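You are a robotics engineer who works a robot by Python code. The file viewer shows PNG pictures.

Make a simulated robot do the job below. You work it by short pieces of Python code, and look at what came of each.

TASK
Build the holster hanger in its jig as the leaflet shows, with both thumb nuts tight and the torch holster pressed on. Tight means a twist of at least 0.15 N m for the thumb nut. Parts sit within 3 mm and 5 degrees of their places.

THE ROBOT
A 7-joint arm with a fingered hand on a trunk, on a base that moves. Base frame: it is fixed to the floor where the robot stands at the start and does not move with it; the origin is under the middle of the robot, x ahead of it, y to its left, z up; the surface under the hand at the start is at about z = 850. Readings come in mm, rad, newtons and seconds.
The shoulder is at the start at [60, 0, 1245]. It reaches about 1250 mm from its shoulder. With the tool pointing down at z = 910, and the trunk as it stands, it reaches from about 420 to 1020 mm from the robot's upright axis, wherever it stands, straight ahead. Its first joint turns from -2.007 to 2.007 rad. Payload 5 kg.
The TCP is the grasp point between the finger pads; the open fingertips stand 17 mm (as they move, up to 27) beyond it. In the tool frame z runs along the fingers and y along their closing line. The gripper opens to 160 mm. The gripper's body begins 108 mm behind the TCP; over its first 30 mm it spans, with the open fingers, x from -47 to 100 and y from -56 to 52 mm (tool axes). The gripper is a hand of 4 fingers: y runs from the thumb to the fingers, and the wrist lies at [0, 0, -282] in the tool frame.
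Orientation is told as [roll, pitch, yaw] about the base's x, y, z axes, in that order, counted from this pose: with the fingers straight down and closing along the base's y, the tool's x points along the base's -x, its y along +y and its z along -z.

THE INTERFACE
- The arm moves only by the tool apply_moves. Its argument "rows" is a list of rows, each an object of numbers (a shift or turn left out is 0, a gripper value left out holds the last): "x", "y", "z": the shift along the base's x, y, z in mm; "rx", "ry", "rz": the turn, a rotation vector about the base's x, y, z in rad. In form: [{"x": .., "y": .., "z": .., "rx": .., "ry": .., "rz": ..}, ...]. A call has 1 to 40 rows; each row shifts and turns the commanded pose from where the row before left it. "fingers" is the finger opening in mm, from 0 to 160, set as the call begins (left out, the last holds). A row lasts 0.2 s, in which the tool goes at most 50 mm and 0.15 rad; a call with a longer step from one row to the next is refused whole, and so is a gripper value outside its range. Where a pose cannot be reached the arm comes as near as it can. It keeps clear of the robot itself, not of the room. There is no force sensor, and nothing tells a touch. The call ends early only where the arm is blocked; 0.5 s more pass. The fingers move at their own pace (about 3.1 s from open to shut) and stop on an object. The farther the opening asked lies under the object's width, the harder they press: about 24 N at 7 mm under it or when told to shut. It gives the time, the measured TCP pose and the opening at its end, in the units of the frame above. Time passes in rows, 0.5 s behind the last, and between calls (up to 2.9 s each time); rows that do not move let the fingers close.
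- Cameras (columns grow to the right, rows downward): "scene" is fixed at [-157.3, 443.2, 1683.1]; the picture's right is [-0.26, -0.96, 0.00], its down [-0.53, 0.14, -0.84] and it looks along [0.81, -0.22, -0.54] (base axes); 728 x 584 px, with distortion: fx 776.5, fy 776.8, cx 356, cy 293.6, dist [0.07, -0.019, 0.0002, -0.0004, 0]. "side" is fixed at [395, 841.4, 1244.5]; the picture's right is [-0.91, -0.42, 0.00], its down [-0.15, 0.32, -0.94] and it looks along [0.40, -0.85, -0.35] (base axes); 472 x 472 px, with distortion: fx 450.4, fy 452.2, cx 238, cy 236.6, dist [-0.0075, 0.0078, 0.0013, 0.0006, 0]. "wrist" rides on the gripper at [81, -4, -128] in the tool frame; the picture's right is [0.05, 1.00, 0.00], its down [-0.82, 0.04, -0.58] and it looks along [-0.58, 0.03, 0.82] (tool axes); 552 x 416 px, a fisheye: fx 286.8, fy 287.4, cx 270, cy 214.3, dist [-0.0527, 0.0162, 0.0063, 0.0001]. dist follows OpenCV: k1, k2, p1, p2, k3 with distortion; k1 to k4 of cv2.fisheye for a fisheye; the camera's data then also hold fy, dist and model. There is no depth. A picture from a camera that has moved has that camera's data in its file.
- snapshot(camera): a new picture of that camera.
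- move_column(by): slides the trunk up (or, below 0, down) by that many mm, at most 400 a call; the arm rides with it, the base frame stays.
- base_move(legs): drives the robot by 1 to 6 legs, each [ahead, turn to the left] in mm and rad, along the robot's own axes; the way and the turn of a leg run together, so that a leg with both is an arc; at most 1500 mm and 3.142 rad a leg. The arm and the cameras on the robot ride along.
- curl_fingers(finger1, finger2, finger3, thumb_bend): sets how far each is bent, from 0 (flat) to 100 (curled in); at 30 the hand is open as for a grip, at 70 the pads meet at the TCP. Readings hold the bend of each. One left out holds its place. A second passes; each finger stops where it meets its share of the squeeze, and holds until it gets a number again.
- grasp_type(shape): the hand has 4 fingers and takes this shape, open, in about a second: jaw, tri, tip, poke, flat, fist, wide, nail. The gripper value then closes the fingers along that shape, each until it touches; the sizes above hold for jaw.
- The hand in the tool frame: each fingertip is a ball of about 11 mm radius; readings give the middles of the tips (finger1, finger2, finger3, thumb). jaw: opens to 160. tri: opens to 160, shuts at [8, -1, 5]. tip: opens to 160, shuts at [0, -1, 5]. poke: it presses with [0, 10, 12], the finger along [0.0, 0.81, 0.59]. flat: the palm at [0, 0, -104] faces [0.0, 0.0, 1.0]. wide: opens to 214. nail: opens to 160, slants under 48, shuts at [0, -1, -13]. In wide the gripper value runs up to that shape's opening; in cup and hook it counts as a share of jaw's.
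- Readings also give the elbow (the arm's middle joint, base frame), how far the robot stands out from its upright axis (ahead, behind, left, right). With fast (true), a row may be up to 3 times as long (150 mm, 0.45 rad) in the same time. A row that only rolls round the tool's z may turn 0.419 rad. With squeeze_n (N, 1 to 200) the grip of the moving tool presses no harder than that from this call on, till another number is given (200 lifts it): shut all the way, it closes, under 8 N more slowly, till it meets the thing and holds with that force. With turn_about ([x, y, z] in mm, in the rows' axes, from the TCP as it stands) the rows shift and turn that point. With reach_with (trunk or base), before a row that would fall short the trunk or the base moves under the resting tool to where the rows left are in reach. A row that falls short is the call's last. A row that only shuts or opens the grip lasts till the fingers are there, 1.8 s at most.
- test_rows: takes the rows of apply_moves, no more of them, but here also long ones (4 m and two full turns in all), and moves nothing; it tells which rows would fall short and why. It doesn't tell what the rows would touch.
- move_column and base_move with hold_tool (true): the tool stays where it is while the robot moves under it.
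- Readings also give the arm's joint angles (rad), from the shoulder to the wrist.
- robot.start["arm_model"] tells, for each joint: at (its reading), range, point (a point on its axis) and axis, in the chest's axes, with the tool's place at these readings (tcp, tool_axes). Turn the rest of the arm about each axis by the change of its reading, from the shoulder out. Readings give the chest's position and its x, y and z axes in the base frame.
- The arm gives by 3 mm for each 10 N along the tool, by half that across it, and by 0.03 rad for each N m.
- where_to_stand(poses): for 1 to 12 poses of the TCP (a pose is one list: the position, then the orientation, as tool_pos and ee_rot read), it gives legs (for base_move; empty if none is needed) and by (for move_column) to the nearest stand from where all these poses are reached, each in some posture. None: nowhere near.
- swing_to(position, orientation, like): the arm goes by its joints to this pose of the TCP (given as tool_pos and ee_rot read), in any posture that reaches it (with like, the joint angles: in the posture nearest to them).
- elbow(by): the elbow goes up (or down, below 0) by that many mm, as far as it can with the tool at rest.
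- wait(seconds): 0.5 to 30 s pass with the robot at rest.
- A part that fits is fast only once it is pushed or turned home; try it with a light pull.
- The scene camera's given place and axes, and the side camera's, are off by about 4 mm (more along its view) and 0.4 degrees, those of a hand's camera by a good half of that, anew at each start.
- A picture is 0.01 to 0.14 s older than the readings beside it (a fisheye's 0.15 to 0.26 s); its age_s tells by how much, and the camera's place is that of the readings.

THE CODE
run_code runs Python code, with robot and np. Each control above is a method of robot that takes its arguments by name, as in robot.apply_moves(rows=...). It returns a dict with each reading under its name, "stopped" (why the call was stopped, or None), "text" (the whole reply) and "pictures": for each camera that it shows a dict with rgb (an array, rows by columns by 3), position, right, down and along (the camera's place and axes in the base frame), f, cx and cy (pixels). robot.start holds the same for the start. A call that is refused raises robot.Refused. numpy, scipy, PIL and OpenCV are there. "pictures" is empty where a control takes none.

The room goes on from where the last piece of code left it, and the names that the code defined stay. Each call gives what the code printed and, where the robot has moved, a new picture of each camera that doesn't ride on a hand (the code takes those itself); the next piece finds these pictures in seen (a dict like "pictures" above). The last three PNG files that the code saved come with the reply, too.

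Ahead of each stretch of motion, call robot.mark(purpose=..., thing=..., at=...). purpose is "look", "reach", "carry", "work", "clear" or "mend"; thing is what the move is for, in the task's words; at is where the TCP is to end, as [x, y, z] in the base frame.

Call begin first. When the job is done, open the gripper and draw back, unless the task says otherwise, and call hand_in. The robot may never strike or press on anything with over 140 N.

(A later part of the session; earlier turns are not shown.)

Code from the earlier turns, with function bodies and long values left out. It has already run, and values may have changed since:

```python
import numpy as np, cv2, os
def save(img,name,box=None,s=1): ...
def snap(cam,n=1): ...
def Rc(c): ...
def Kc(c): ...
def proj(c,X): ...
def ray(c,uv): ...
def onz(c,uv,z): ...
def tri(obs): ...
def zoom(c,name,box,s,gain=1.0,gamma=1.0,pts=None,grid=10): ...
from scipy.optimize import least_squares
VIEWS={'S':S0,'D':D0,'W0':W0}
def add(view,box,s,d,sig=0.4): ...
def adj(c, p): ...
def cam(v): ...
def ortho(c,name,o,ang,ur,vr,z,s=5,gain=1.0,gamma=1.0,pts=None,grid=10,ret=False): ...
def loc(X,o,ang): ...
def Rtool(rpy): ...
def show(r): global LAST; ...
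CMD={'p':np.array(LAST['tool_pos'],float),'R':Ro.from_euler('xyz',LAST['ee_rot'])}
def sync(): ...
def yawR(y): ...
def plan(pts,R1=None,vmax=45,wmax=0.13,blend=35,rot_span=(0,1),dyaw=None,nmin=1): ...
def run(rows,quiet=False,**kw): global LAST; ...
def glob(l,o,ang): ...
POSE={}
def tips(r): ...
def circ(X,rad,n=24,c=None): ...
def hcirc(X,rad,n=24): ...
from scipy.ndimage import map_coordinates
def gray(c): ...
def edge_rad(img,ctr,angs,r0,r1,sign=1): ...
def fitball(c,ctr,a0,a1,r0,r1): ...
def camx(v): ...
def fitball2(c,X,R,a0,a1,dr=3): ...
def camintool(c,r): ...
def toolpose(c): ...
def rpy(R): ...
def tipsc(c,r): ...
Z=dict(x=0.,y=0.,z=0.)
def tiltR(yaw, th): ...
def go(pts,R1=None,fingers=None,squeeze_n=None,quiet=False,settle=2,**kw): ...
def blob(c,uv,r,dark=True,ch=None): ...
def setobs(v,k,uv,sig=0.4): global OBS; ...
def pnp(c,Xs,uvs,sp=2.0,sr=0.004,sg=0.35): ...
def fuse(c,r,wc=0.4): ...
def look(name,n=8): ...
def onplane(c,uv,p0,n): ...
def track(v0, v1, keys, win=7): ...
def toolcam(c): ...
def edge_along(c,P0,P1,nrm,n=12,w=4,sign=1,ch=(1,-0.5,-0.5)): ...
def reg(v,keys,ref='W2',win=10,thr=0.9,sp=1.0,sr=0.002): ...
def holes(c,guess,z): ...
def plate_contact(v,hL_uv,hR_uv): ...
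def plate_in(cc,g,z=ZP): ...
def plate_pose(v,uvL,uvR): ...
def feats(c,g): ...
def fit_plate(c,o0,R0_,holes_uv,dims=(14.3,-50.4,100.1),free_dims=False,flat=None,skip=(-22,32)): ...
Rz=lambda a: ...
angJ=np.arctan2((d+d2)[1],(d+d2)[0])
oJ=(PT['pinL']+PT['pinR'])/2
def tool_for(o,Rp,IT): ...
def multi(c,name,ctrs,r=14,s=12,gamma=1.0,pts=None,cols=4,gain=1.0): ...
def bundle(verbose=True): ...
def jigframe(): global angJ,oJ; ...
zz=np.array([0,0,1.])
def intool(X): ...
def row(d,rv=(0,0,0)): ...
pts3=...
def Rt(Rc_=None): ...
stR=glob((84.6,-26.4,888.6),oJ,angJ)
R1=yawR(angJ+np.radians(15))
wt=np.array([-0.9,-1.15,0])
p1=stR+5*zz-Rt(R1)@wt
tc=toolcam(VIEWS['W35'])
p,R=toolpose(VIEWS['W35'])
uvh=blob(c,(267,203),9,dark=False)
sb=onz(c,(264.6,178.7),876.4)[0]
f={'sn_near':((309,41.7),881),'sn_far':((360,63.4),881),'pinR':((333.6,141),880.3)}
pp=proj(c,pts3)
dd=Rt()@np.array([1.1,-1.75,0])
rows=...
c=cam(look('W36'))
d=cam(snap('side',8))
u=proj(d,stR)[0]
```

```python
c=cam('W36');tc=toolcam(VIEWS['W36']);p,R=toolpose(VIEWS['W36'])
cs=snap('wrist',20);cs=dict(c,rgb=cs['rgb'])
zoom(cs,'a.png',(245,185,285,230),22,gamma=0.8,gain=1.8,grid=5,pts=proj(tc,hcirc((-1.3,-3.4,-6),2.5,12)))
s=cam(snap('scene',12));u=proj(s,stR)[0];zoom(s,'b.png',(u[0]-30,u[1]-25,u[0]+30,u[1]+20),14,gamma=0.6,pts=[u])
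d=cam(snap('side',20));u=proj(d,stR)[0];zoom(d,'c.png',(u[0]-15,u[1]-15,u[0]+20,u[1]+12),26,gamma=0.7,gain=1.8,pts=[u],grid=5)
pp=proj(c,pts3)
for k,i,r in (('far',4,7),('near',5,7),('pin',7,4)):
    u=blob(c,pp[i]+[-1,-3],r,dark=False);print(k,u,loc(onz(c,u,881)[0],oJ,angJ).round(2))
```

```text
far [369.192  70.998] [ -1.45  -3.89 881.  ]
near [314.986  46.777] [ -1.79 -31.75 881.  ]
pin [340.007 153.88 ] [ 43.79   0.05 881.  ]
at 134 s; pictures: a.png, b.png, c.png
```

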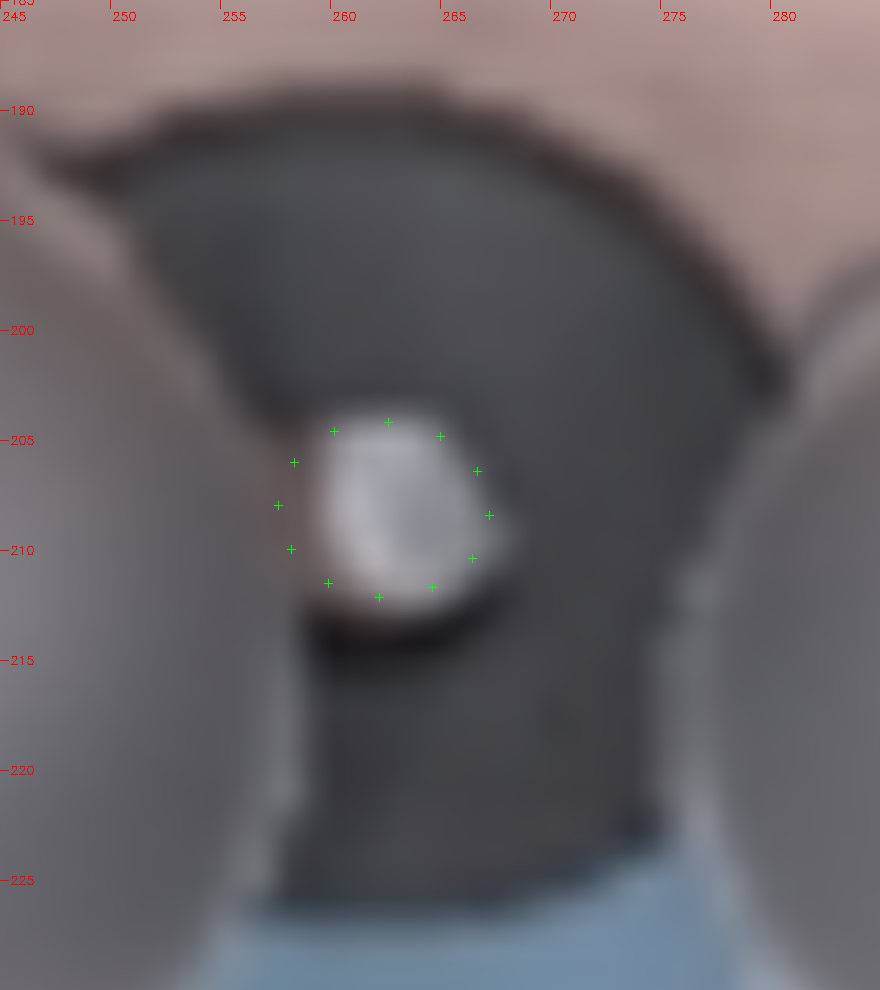

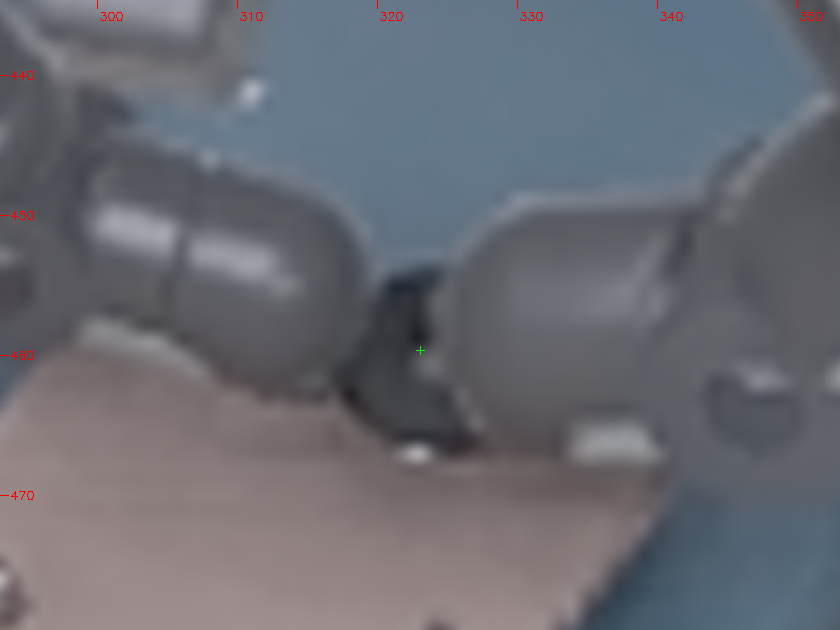

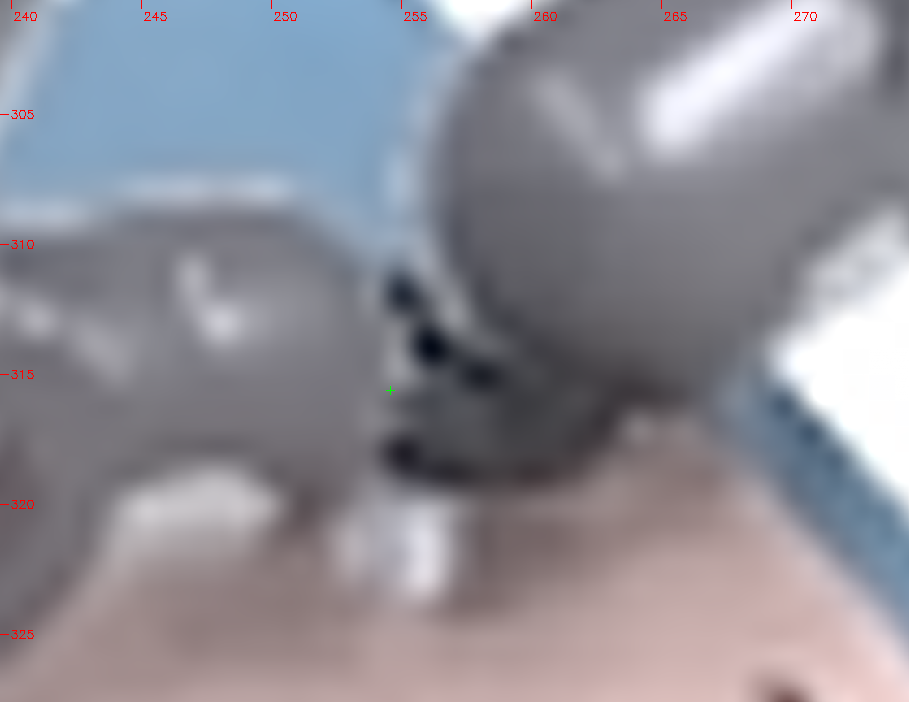

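```python
robot.mark(purpose='mend',thing='washer',at=[float(CMD['p'][0]),float(CMD['p'][1]),878.0])
xT,yT=Rt()[:,0],Rt()[:,1]
run([row(1.2*yT+3.8*zz),row(1.3*yT+0.3*xT),row(0.9*yT+0.3*xT),dict(Z)])
c=cam(look('W37'))
zoom(c,'b.png',(235,165,305,235),12,gamma=0.7,grid=10)
d=cam(snap('side',8));u=proj(d,stR)[0];zoom(d,'c.png',(u[0]-30,u[1]-30,u[0]+30,u[1]+20),14,gamma=0.7,pts=[u])
```

```text
t 134.9 pos [626.4, 283.8, 883.1] rot [0.005, 0.002, -0.487] w 8.9 stop None
  tips [[30.1, 100.5, 2.1], [-0.4, 10.6, -13.7], [-30.1, 100.6, 1.8], [0.0, -17.6, -15.6]] bend [22.0, 75.0, 23.0, 88.0] 
  q [-0.86, 0.771, 0.086, 1.976, -0.147, 0.396, -0.007]
  cmd [626.7 282.7 880.6] [ 0.     0.    -0.493] err [-0.3  1.1  2.5]
W37 tool [626.1  284.23 883.4 ] [ 0.004  0.002 -0.486] minus cmd [-0.57  1.57  2.8 ] cam minus read [-0.74  1.08  0.75] [-0.002  0.     0.002]
at 135 s; pictures: scene, side, b.png, c.png
```

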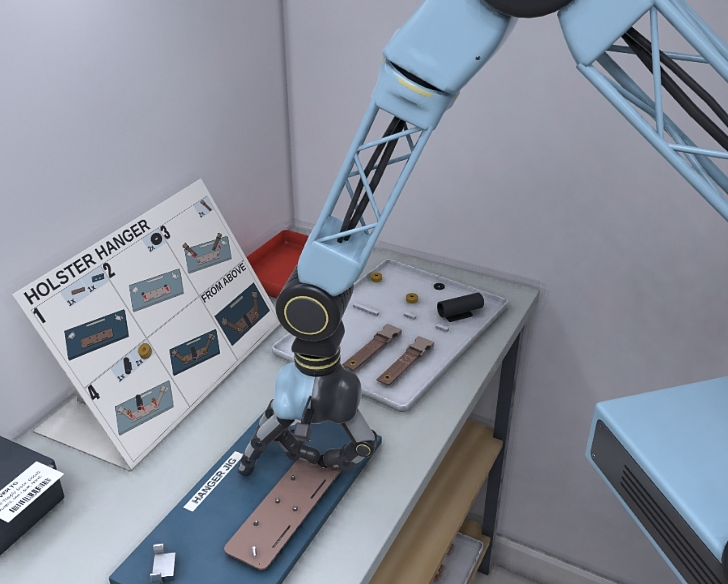

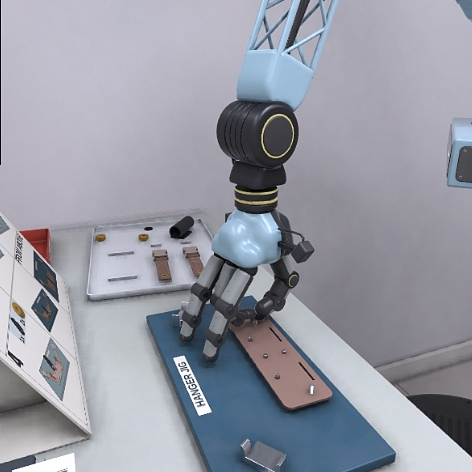

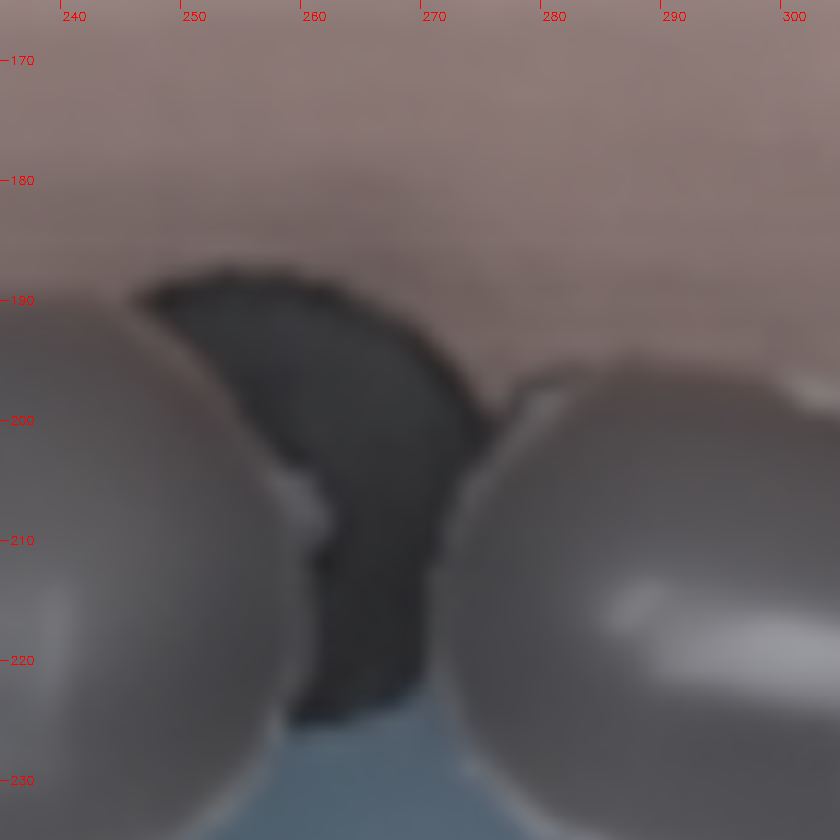

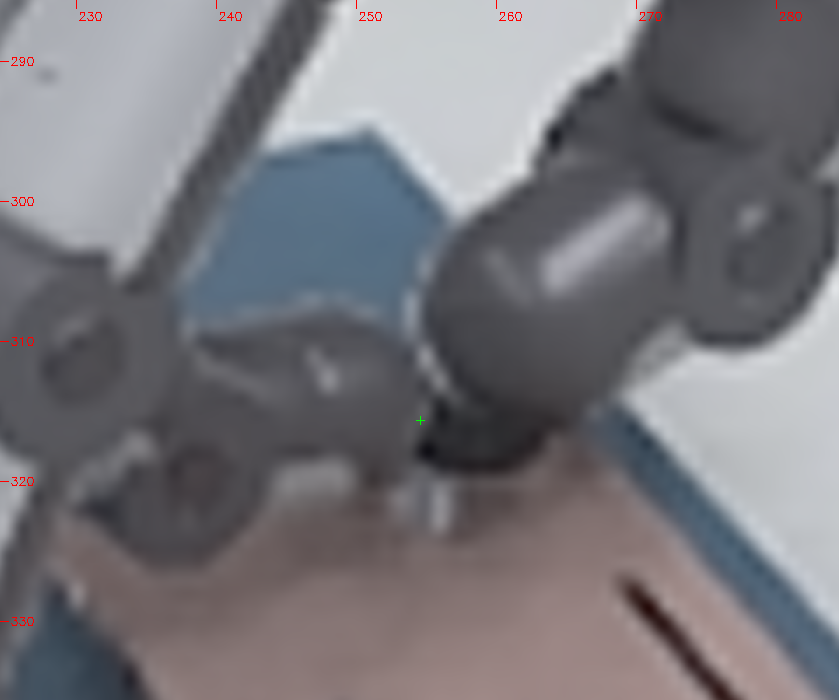

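```python
robot.mark(purpose='clear',thing='washer',at=list(map(float,CMD['p']+[0,0,3])))
run([row(1.0*zz-1.0*yT),row(1.0*zz-1.0*yT),dict(Z)],fingers=24)
c=cam(look('W38'))
zoom(c,'b.png',(225,165,305,235),12,gamma=0.7,grid=10)
d=cam(snap('side',8));u=proj(d,stR)[0];zoom(d,'c.png',(u[0]-30,u[1]-30,u[0]+30,u[1]+20),14,gamma=0.7,pts=[u])
```

```text
t 136.0 pos [625.7, 281.5, 883.5] rot [0.004, 0.002, -0.487] w 24.2 stop None
  tips [[30.1, 123.8, -13.9], [0.3, 22.6, -12.3], [-29.7, 124.8, -14.8], [0.0, -27.2, -13.3]] bend [2.0, 70.0, 1.0, 53.0] 
  q [-0.859, 0.77, 0.086, 1.983, -0.148, 0.391, -0.007]
  cmd [625.7 280.9 882.6] [ 0.     0.    -0.493] err [-0.   0.6  0.9]
W38 tool [625.16 281.4  883.43] [ 0.003  0.002 -0.485] minus cmd [-0.57  0.5   0.83] cam minus read [-1.35 -0.25 -0.17] [-0.002  0.     0.003]
at 136 s; pictures: scene, side, b.png, c.png
```

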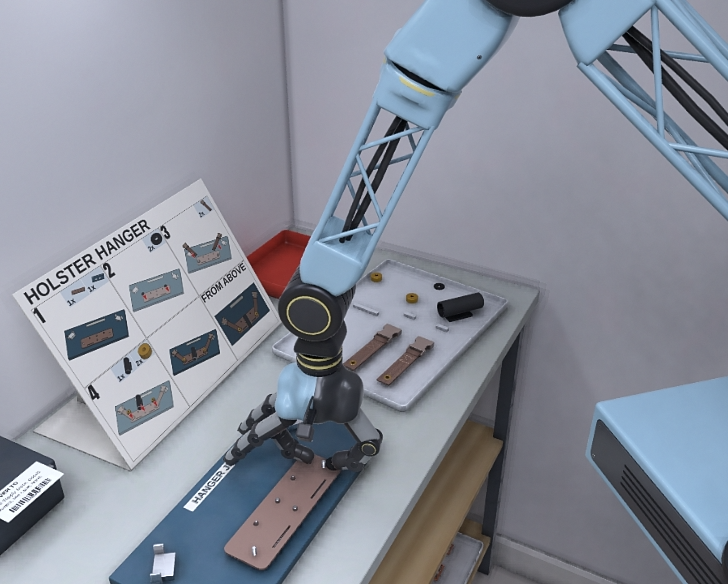

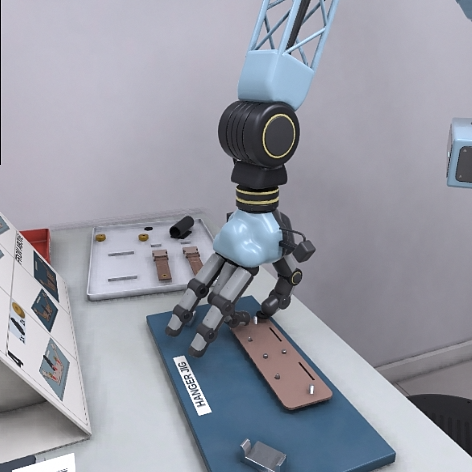

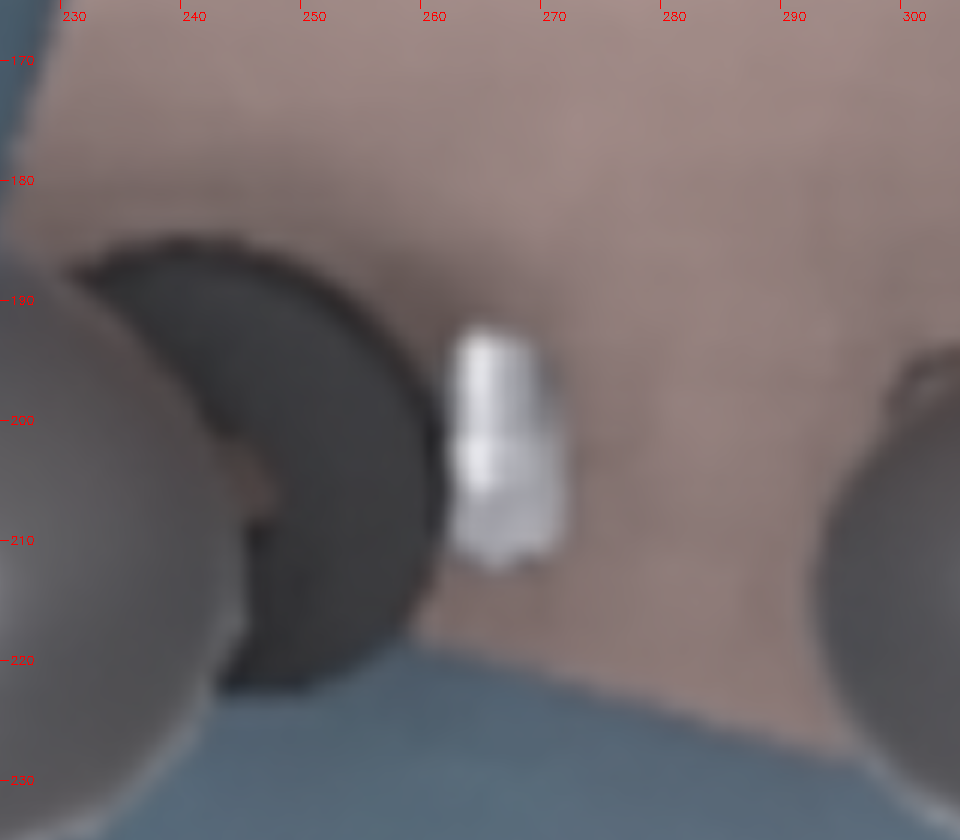

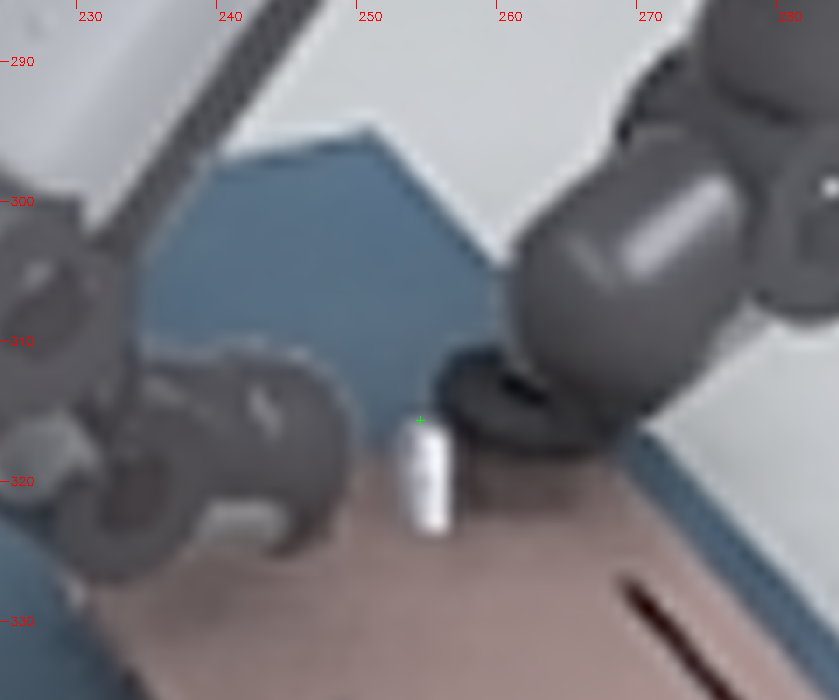

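```python
VIEWS['D38']=snap('side',20);VIEWS['S38']=snap('scene',20)
c=cam('W38');d=cam('D38');s=cam('S38')
zoom(c,'a.png',(220,175,280,230),16,gamma=0.8,gain=1.5,grid=5)
zoom(s,'b.png',(312,445,347,473),26,gamma=0.7,gain=1.5,grid=5)
zoom(d,'c.png',(248,300,278,326),30,gamma=0.7,gain=1.5,grid=5)
```

```text
at 136 s; pictures: a.png, b.png, c.png
```

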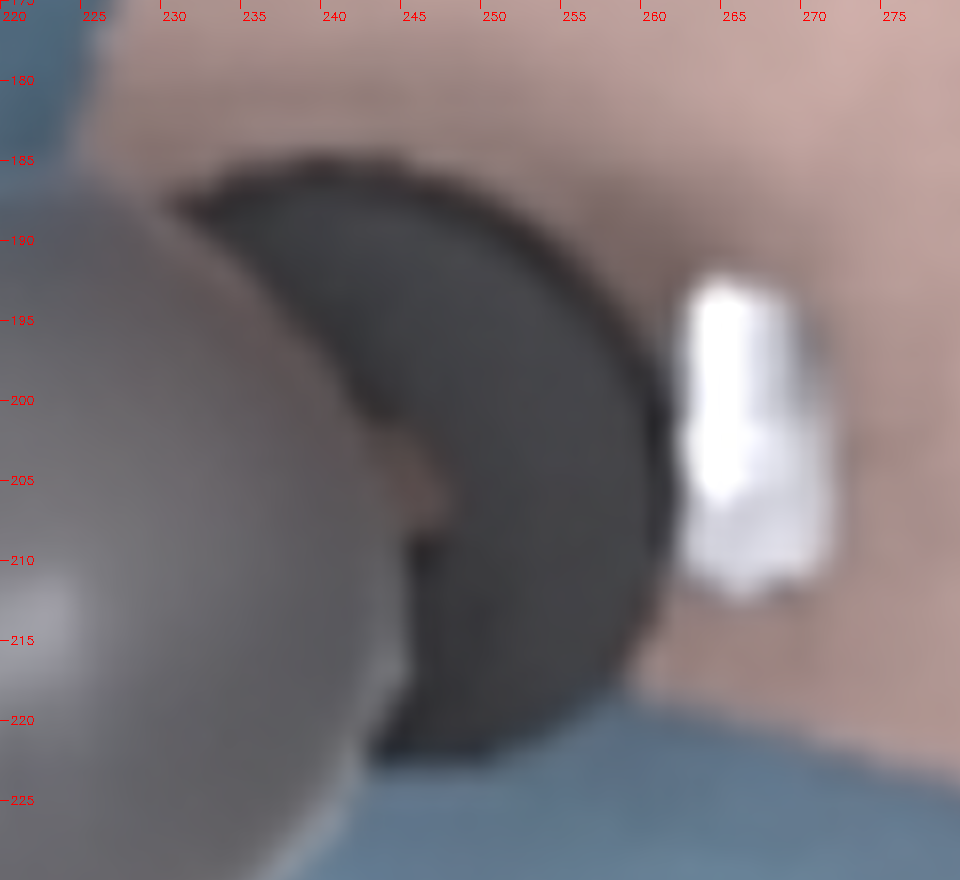

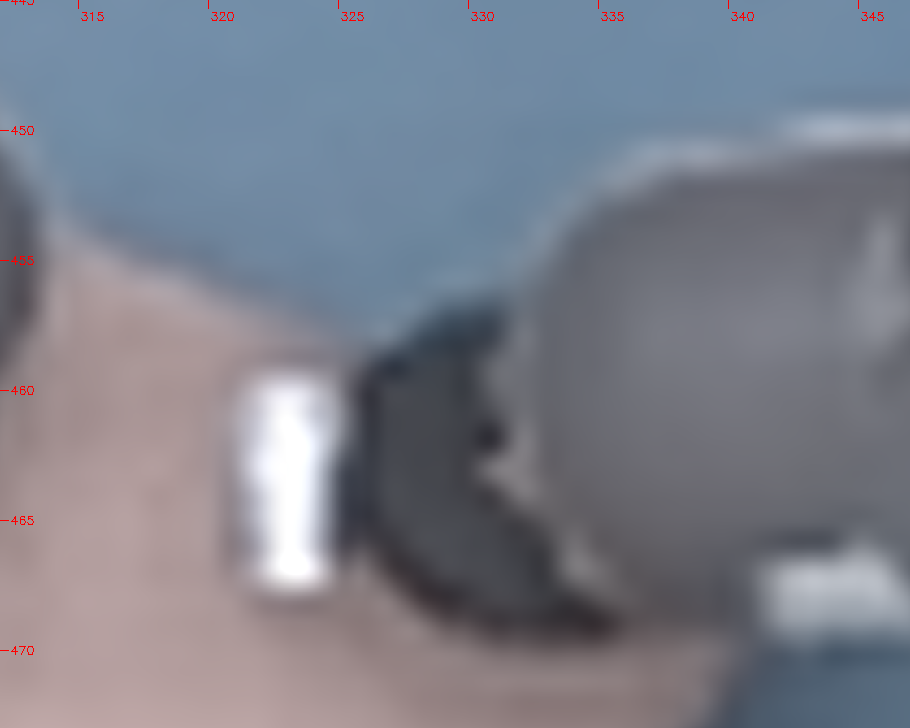

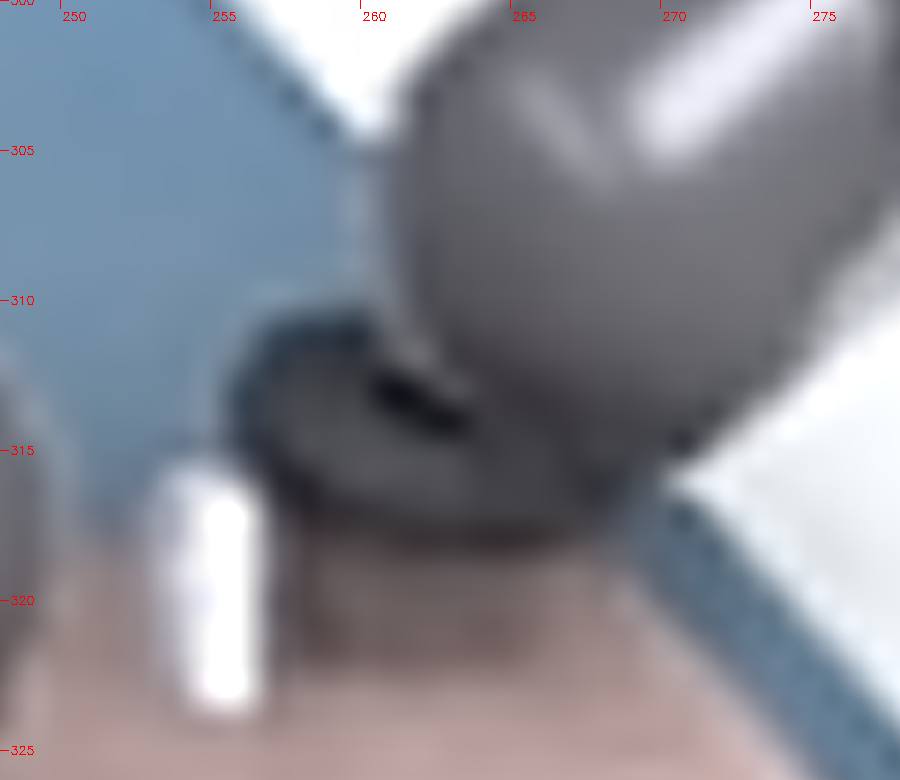

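```python
from scipy.spatial import ConvexHull
def disc_pts(C,n,rad,th,m=48):
    n=n/np.linalg.norm(n);a=np.cross(n,[0,1,0.]);a/=np.linalg.norm(a);b=np.cross(n,a)
    t=np.linspace(0,2*np.pi,m,endpoint=False);ring=rad*(np.outer(np.cos(t),a)+np.outer(np.sin(t),b))
    return np.r_[C+ring+n*th/2,C+ring-n*th/2]
def hull_d(P2,Q):
    E=ConvexHull(P2).equations;return (np.asarray(Q)@E[:,:2].T+E[:,2]).max(1)
def fit_disc(obs,C0,n0=(0,0,1.),rad=10.65,th=2.7,free='',wz=0,wn=0,quiet=False):
    n0=np.array(n0,float);n0/=np.linalg.norm(n0)
    def un(x): return C0+x[:3],n0+np.r_[x[3:5],0],rad+(x[5] if 'r' in free else 0),th+(x[6] if 't' in free else 0)
    def res(x):
        C,n,r_,t_=un(x);P=disc_pts(C,n,r_,t_)
        return np.r_[np.concatenate([hull_d(proj(cc,P),Q)/0.3 for cc,Q in obs]),wz*x[2],wn*x[3:5],0.01*x[5:]]
    s_=least_squares(res,np.zeros(7),loss='soft_l1',x_scale=[1,1,1,.1,.1,1,1],diff_step=None);C,n,r_,t_=un(s_.x)
    if not quiet: print('disc rms px',(0.3*np.sqrt(np.mean(s_.fun**2))).round(2),'r',round(r_,2),'t',round(t_,2))
    return C,n/np.linalg.norm(n),r_,t_
def edges(cc,ctr,angs,r0,r1,ch=None,sign=1):
    g=gray(cc) if ch is None else cc['rgb']@np.array(ch);out=[]
    for a in np.radians(angs):
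        t=np.arange(r0,r1,0.05);P=np.array(ctr)+np.outer(t,[np.cos(a),np.sin(a)])
        pr=map_coordinates(g,[P[:,1],P[:,0]],order=3);i=np.argmax(sign*np.gradient(pr));out.append(P[i])
    return np.array(out)
Qw=np.r_[edges(c,(243,204),np.arange(-120,-20,8),15,23),edges(c,(243,204),np.arange(25,86,8),15,23)]
Qd=np.r_[edges(d,(261.5,314),np.arange(180,260,12),2.5,7),edges(d,(261.5,314),np.arange(45,125,10),3,7)]
Qs=np.r_[edges(s,(332,463),np.arange(70,145,10),4,9),edges(s,(332,463),np.arange(215,260,10),4,9)]
p,R=toolpose(VIEWS['W38'])
C,n,_,_=fit_disc([(c,Qw),(d,Qd),(s,Qs)],p+R@[0,-14,-4])
print('tool',(C-p)@R,n@R,'jig',loc(C,oJ,angJ))
C2,n2,_,_=fit_disc([(c,Qw)],C,n);print('tool',(C2-p)@R,n2@R)
P=disc_pts(C,n,10.65,2.7,24)
zoom(c,'a.png',(220,175,280,230),12,gamma=0.8,gain=1.5,grid=5,pts=proj(c,P))
zoom(d,'c.png',(248,300,278,326),24,gamma=0.7,gain=1.5,grid=5,pts=proj(d,P))
print('stud in tool',(stR-p)@R, onz(toolcam(VIEWS['W38']),(267.4,208),-5.2))
```

```text
disc rms px 0.56 r 10.65 t 2.7
tool [ -1.174 -13.838  -3.437] [ 0.086 -0.21  -0.974] jig [ 85.945 -39.363 886.823]
disc rms px 0.69 r 10.65 t 2.7
tool [ -0.412 -13.554  -4.357] [ 0.055 -0.318 -0.946]
stud in tool [-3.317 -0.978 -5.18 ] [[-1.58  -0.797 -5.2  ]]
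at 136 s; pictures: a.png, c.png
```

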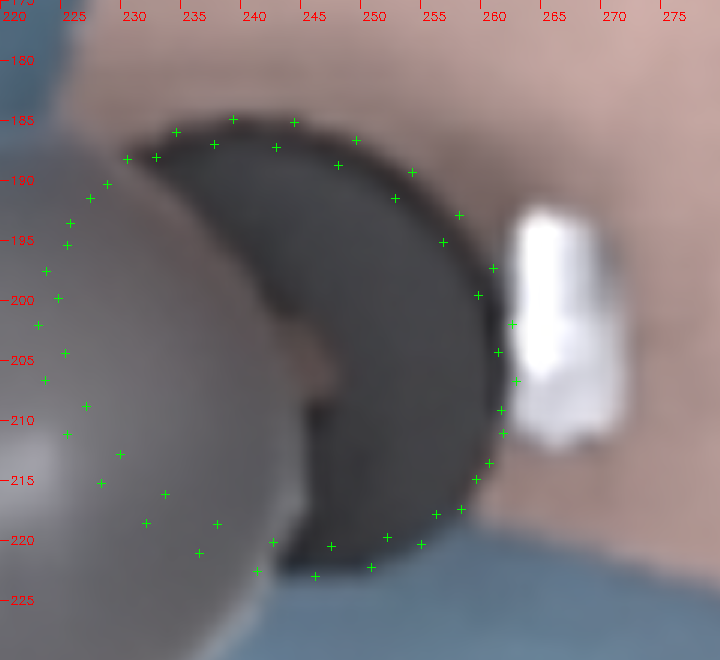

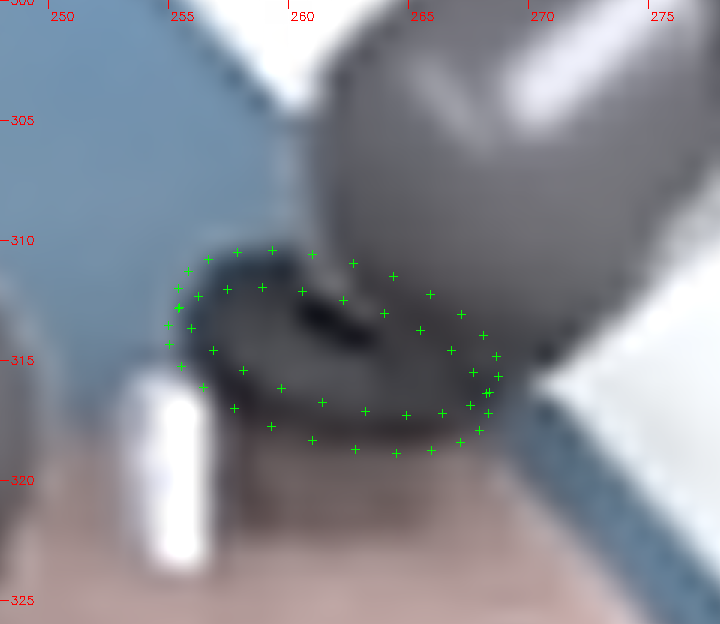

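```python
robot.mark(purpose='mend',thing='washer',at=list(map(float,CMD['p']+13*yT+3*zz)))
run([row(1.2*yT+1.0*zz),row(1.8*yT+1.0*zz-0.3*xT),row(2.0*yT+0.5*zz-0.3*xT),dict(Z)])
c=cam(look('W39'))
zoom(c,'b.png',(220,175,280,230),14,gamma=0.8,gain=1.5,grid=5)
VIEWS['D39']=snap('side',16);d=cam('D39');zoom(d,'c.png',(245,298,278,326),26,gamma=0.7,gain=1.5,grid=5)
```

```text
t 137.2 pos [629.8, 284.7, 885.4] rot [0.004, 0.002, -0.487] w 24.3 stop None
  tips [[30.3, 125.4, -15.2], [0.3, 22.6, -12.3], [-29.7, 124.8, -14.8], [0.1, -25.5, -14.3]] bend [1.0, 70.0, 1.0, 55.0] 
  q [-0.857, 0.771, 0.087, 1.97, -0.147, 0.403, -0.009]
  cmd [628.6 285.  885.1] [ 0.     0.    -0.493] err [ 1.2 -0.3  0.3]
W39 tool [629.1  284.31 885.17] [ 0.004  0.002 -0.486] minus cmd [ 0.48 -0.71  0.07] cam minus read [-1.76 -0.98 -0.57] [0.001 0.    0.002]
at 137 s; pictures: scene, side, b.png, c.png
```

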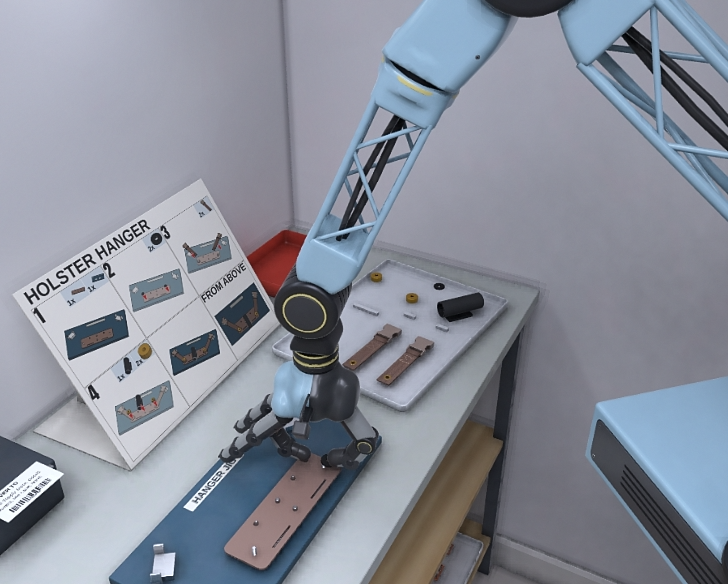

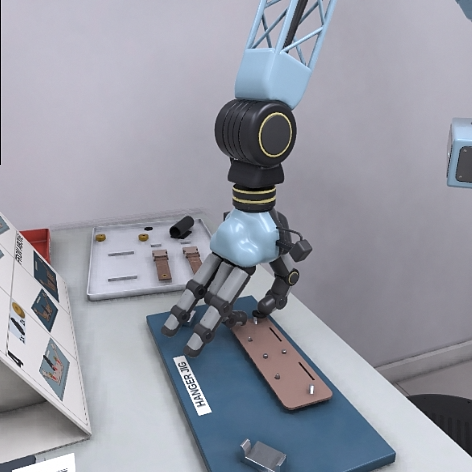

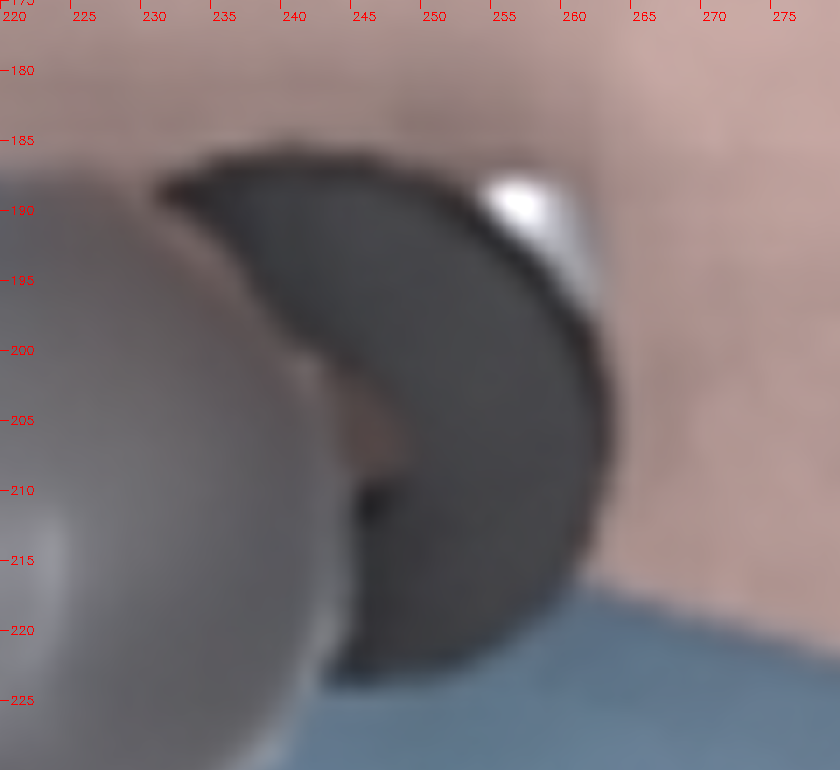

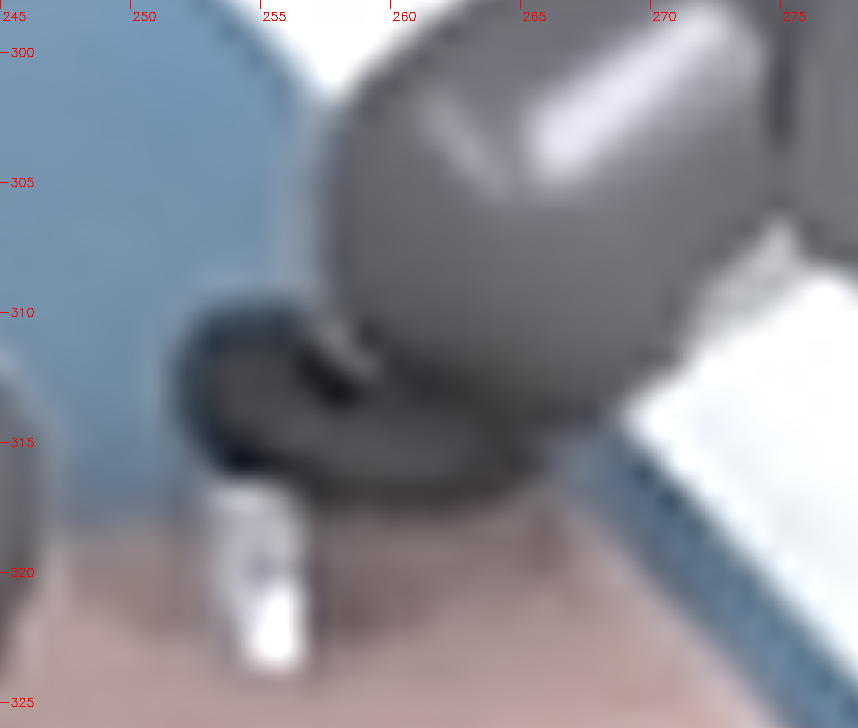

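```python
run([row(2.5*yT+1.0*zz+0.8*xT),row(3.0*yT+0.7*zz+0.8*xT),row(2.0*yT+0.4*xT),dict(Z)])
c=cam(look('W40'))
zoom(c,'b.png',(220,175,280,230),14,gamma=0.8,gain=1.5,grid=5)
VIEWS['D40']=snap('side',16);d=cam('D40');zoom(d,'c.png',(245,298,278,326),26,gamma=0.7,gain=1.5,grid=5)
VIEWS['S40']=snap('scene',16);s=cam('S40');zoom(s,'a.png',(308,443,343,473),26,gamma=0.7,gain=1.5,grid=5)
```

```text
t 138.1 pos [630.7, 292.5, 886.9] rot [0.004, 0.002, -0.487] w 24.4 stop None
  tips [[30.3, 125.4, -15.2], [0.3, 22.6, -12.3], [-29.7, 124.8, -14.8], [-0.2, -23.2, -14.0]] bend [1.0, 70.0, 1.0, 55.0] 
  q [-0.862, 0.775, 0.089, 1.951, -0.145, 0.421, -0.005]
  cmd [630.4 292.6 886.8] [ 0.     0.    -0.493] err [ 0.3 -0.1  0.1]
W40 tool [630.16 292.77 887.1 ] [ 0.004  0.003 -0.486] minus cmd [-0.25  0.2   0.3 ] cam minus read [-1.35  0.68  0.49] [0.    0.001 0.002]
at 138 s; pictures: scene, side, b.png, c.png, a.png
```

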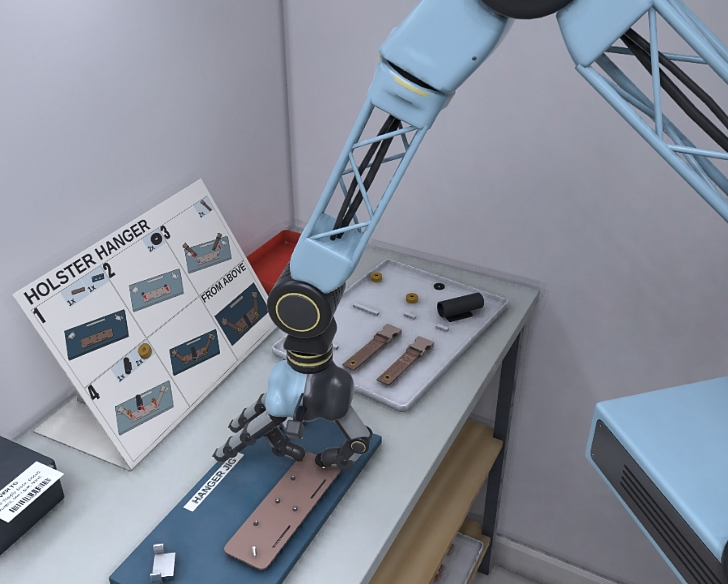

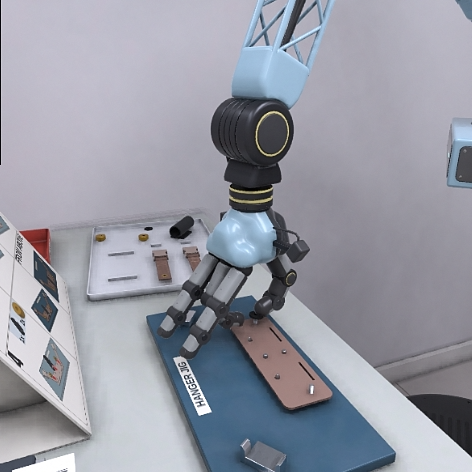

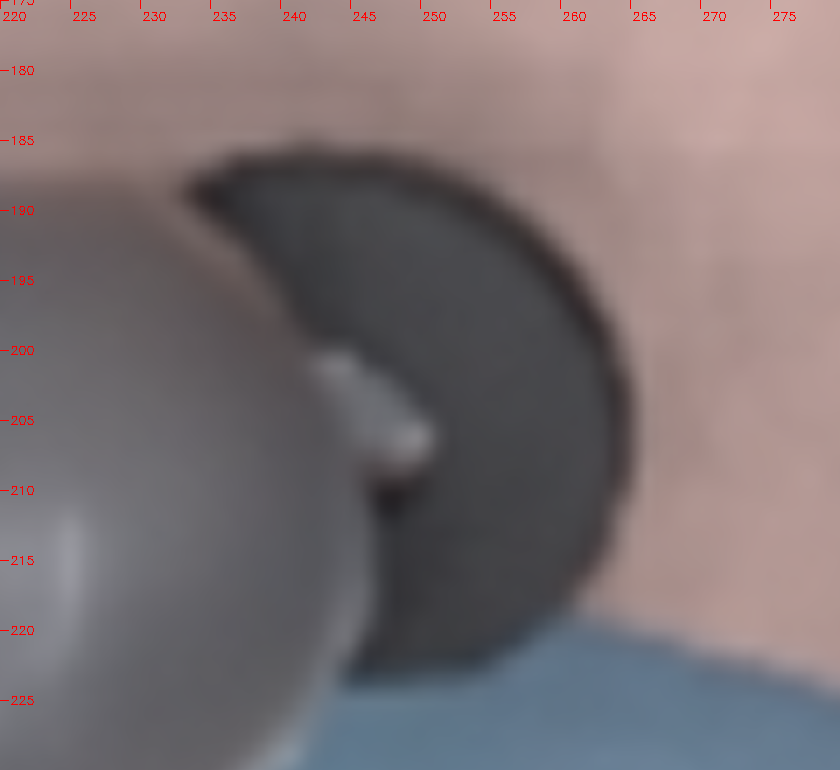

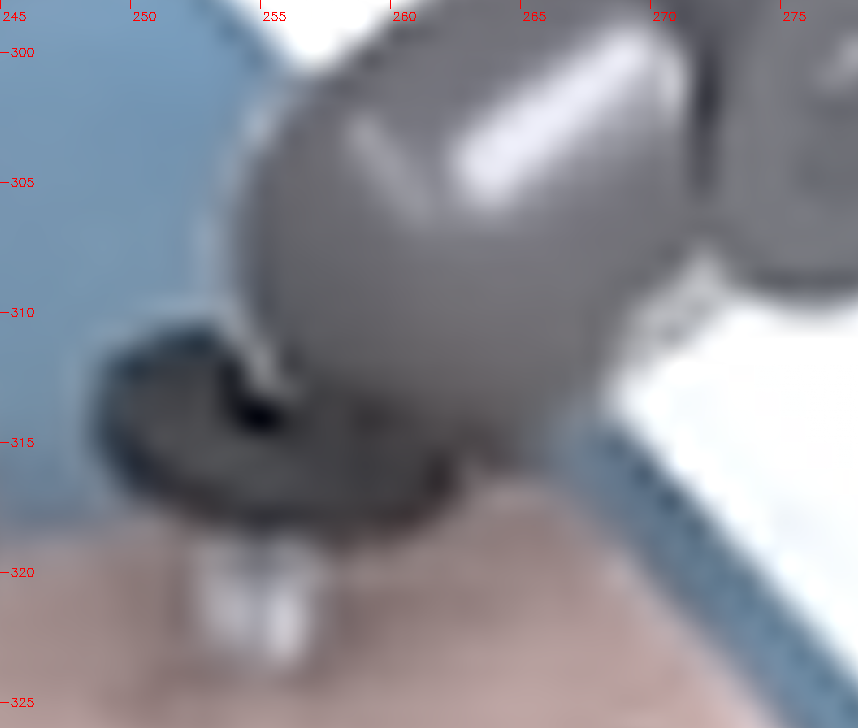

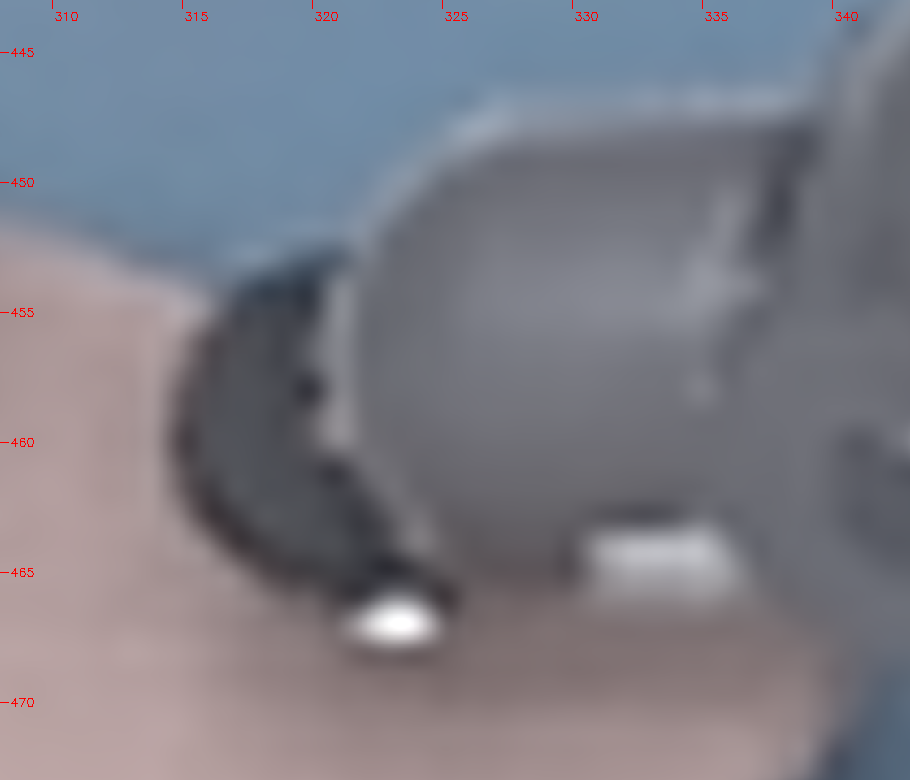

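```python
c=cam('W40');d=cam('D40');s=cam('S40');p,R=toolpose(VIEWS['W40']);tc=toolcam(VIEWS['W40']);tc['rgb']=c['rgb']
Qw=edges(c,(245,204),np.arange(-118,86,6),15,23)
Qd=edges(d,(255.5,314.5),np.r_[np.arange(10,60,10),np.arange(130,235,10)],3,9)
Qs=edges(s,(322,459.5),np.arange(105,265,10),4,9.5)
# side and scene, tied to the stud as they see it
stR2,e=tri([(d,(254.9,315.6)),(s,(323.1,460.0))]);print(loc(stR2,oJ,angJ),e)
C,n,r_,_=fit_disc([(d,Qd),(s,Qs)],p+R@[0,-13,-4],R@[0.05,-0.25,-1],free='r',wn=10)
print('washer-stud (tool axes)',(C-stR2)@R,n@R)
C2,n2,r_,_=fit_disc([(tc,Qw)],np.array([0,-13,-4.]),(0.05,-0.25,-1),wz=3,free='r');print('tool',C2,n2)
# camera pose from the plate's own features
def platefeat(v):
    c=cam(v);pp=proj(c,pts3);out=[]
    for i,r in ((4,8),(5,8),(7,4)):
        u=blob(c,pp[i]+[-1,-2],r,dark=False);u=blob(c,u,r,dark=False);out.append(onz(c,u,881)[0])
    return np.array(out)
for v in ['W35','W36','W37','W38','W39','W40']:
    F=platefeat(v);pv,Rv=toolpose(VIEWS[v]);print(v,[loc(f,oJ,angJ)[:2].round(2) for f in F], ((F[2]-pv)@Rv).round(2))
zoom(d,'c.png',(245,298,278,326),20,gamma=0.7,gain=1.5,grid=5,pts=np.r_[Qd,proj(d,C)])
zoom(s,'a.png',(308,443,343,473),20,gamma=0.7,gain=1.5,grid=5,pts=np.r_[Qs,proj(s,C)])
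```

```text
[ 84.167 -26.719 888.739] [array([-0.  ,  0.05]), array([ 0.02, -0.12])]
disc rms px 0.12 r 10.88 t 2.7
washer-stud (tool axes) [ 2.468  0.668 -2.839] [ 0.071 -0.151 -0.986]
disc rms px 0.13 r 10.95 t 2.7
tool [ -1.284 -12.861  -3.999] [ 0.071 -0.171 -0.983]
W35 [array([-1.6 , -5.31]), array([ -1.98, -33.24]), array([43.79, -1.52])] [31.11 33.31 13.68]
W36 [array([-1.45, -3.89]), array([ -1.78, -31.74]), array([43.79,  0.05])] [28.92 34.44  1.88]
W37 [array([-1.87, -3.98]), array([ -2.27, -31.82]), array([43.36,  0.11])] [28.92 32.55  2.58]
W38 [array([-1.07, -4.04]), array([ -1.47, -31.98]), array([44.31,  0.05])] [28.48 35.2   2.6 ]
W39 [array([-0.37, -4.32]), array([ -0.78, -32.21]), array([44.85, -0.38])] [30.2  30.21  4.37]
W40 [array([-2.23, -2.3 ]), array([ -2.61, -30.14]), array([46.55, -7.83])] [27.53 14.59  6.22]
at 138 s; pictures: c.png, a.png
```

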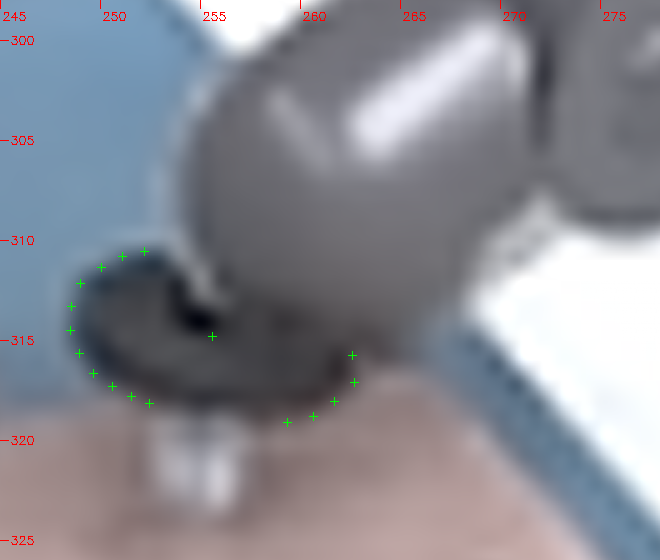

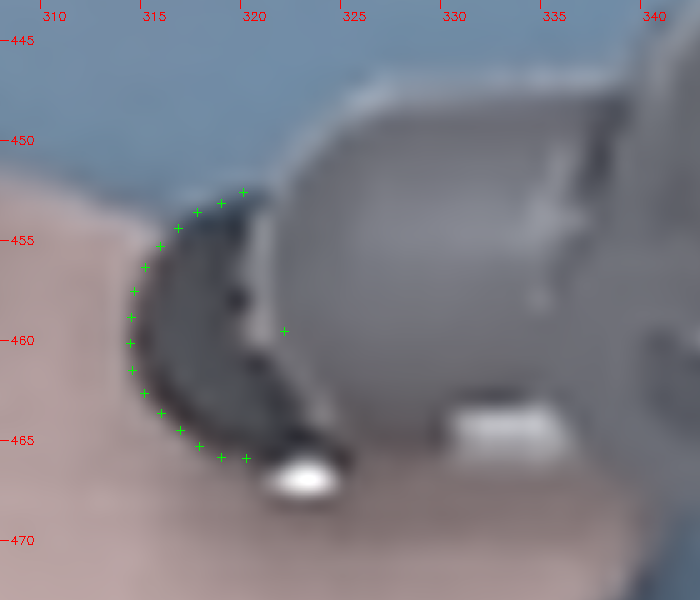

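```python
def snapfeat(v):
    c=cam(v);pp=proj(c,[glob((-1.5,-3.8,881),oJ,angJ),glob((-1.9,-31.8,881),oJ,angJ)]);out=[]
    for i in (0,1):
        u=blob(c,pp[i],8,dark=False);u=blob(c,u,8,dark=False);out.append(onz(c,u,881)[0])
    return np.array(out)
ref=snapfeat('W38').mean(0);p38,R38=toolpose(VIEWS['W38']);st38=p38+R38@np.array([-1.58,-0.8,-5.2])
for v in ['W35','W36','W37','W38','W39','W40']:
    F=snapfeat(v).mean(0);pv,Rv=toolpose(VIEWS[v]);pt=pv-(F-ref)
    print(v,'true-cmd (tool)',((pt-VIEWS[v]['cmd'][0])@Rv).round(2),'stud in tool',((st38-pt)@Rv).round(2),'read-true',((POSE[v]['tool_pos']-pt)@Rv).round(2))
```

```text
W35 true-cmd (tool) [-0.08  1.35 -0.89] stud in tool [ 0.91 -2.34  5.86] read-true [ 0.67 -0.42  0.29]
W36 true-cmd (tool) [ 1.12  2.23 -5.78] stud in tool [-1.36 -1.39 -6.04] read-true [-0.02  0.31 -0.  ]
W37 true-cmd (tool) [ 0.5   0.82 -2.8 ] stud in tool [-1.33 -3.43 -5.24] read-true [0.28 0.07 0.3 ]
W38 true-cmd (tool) [ 0.74  0.18 -0.83] stud in tool [-1.58 -0.8  -5.2 ] read-true [-0.43  0.34 -0.07]
W39 true-cmd (tool) [-0.15  0.03 -0.07] stud in tool [-0.06 -5.65 -3.48] read-true [-1.04  0.24 -0.23]
W40 true-cmd (tool) [-0.32 -1.97 -0.3 ] stud in tool [ -1.85 -11.17  -1.58] read-true [0.03 2.04 0.2 ]
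at 138 s; pictures: none, as the robot has not moved
```

```python
c=cam(look('W40b',12));print(VIEWS['W40b'].get('age_s'),VIEWS['W40'].get('age_s'))
for v in ['W40b']:
    F=snapfeat(v).mean(0);pv,Rv=toolpose(VIEWS[v]);pt=pv-(F-ref)
    print(v,'true-cmd (tool)',((pt-VIEWS[v]['cmd'][0])@Rv).round(2),'stud in tool',((st38-pt)@Rv).round(2))
zoom(c,'a.png',(0,0,552,416),2,gamma=0.8,grid=50,pts=proj(c,snapfeat('W40b')))
zoom(c,'b.png',(220,175,280,230),14,gamma=0.8,gain=1.5,grid=5)
d=cam(snap('side',12));s=cam(snap('scene',12))
print(np.abs(d['rgb']-VIEWS['D40']['rgb'])[300:330,245:275].max(),np.abs(s['rgb']-VIEWS['S40']['rgb'])[445:470,310:340].max(),np.abs(c['rgb']-VIEWS['W40']['rgb'])[30:230,220:400].max())
```

```text
W40b tool [630.16 292.77 887.1 ] [ 0.004  0.003 -0.486] minus cmd [-0.25  0.2   0.3 ] cam minus read [-1.35  0.68  0.49] [0.    0.001 0.002]
0.233 0.233
W40b true-cmd (tool) [-0.32 -1.97 -0.3 ] stud in tool [ -1.85 -11.17  -1.58]
1.1041666666666714 0.9791666666666714 2.041666666666657
at 138 s; pictures: a.png, b.png
```

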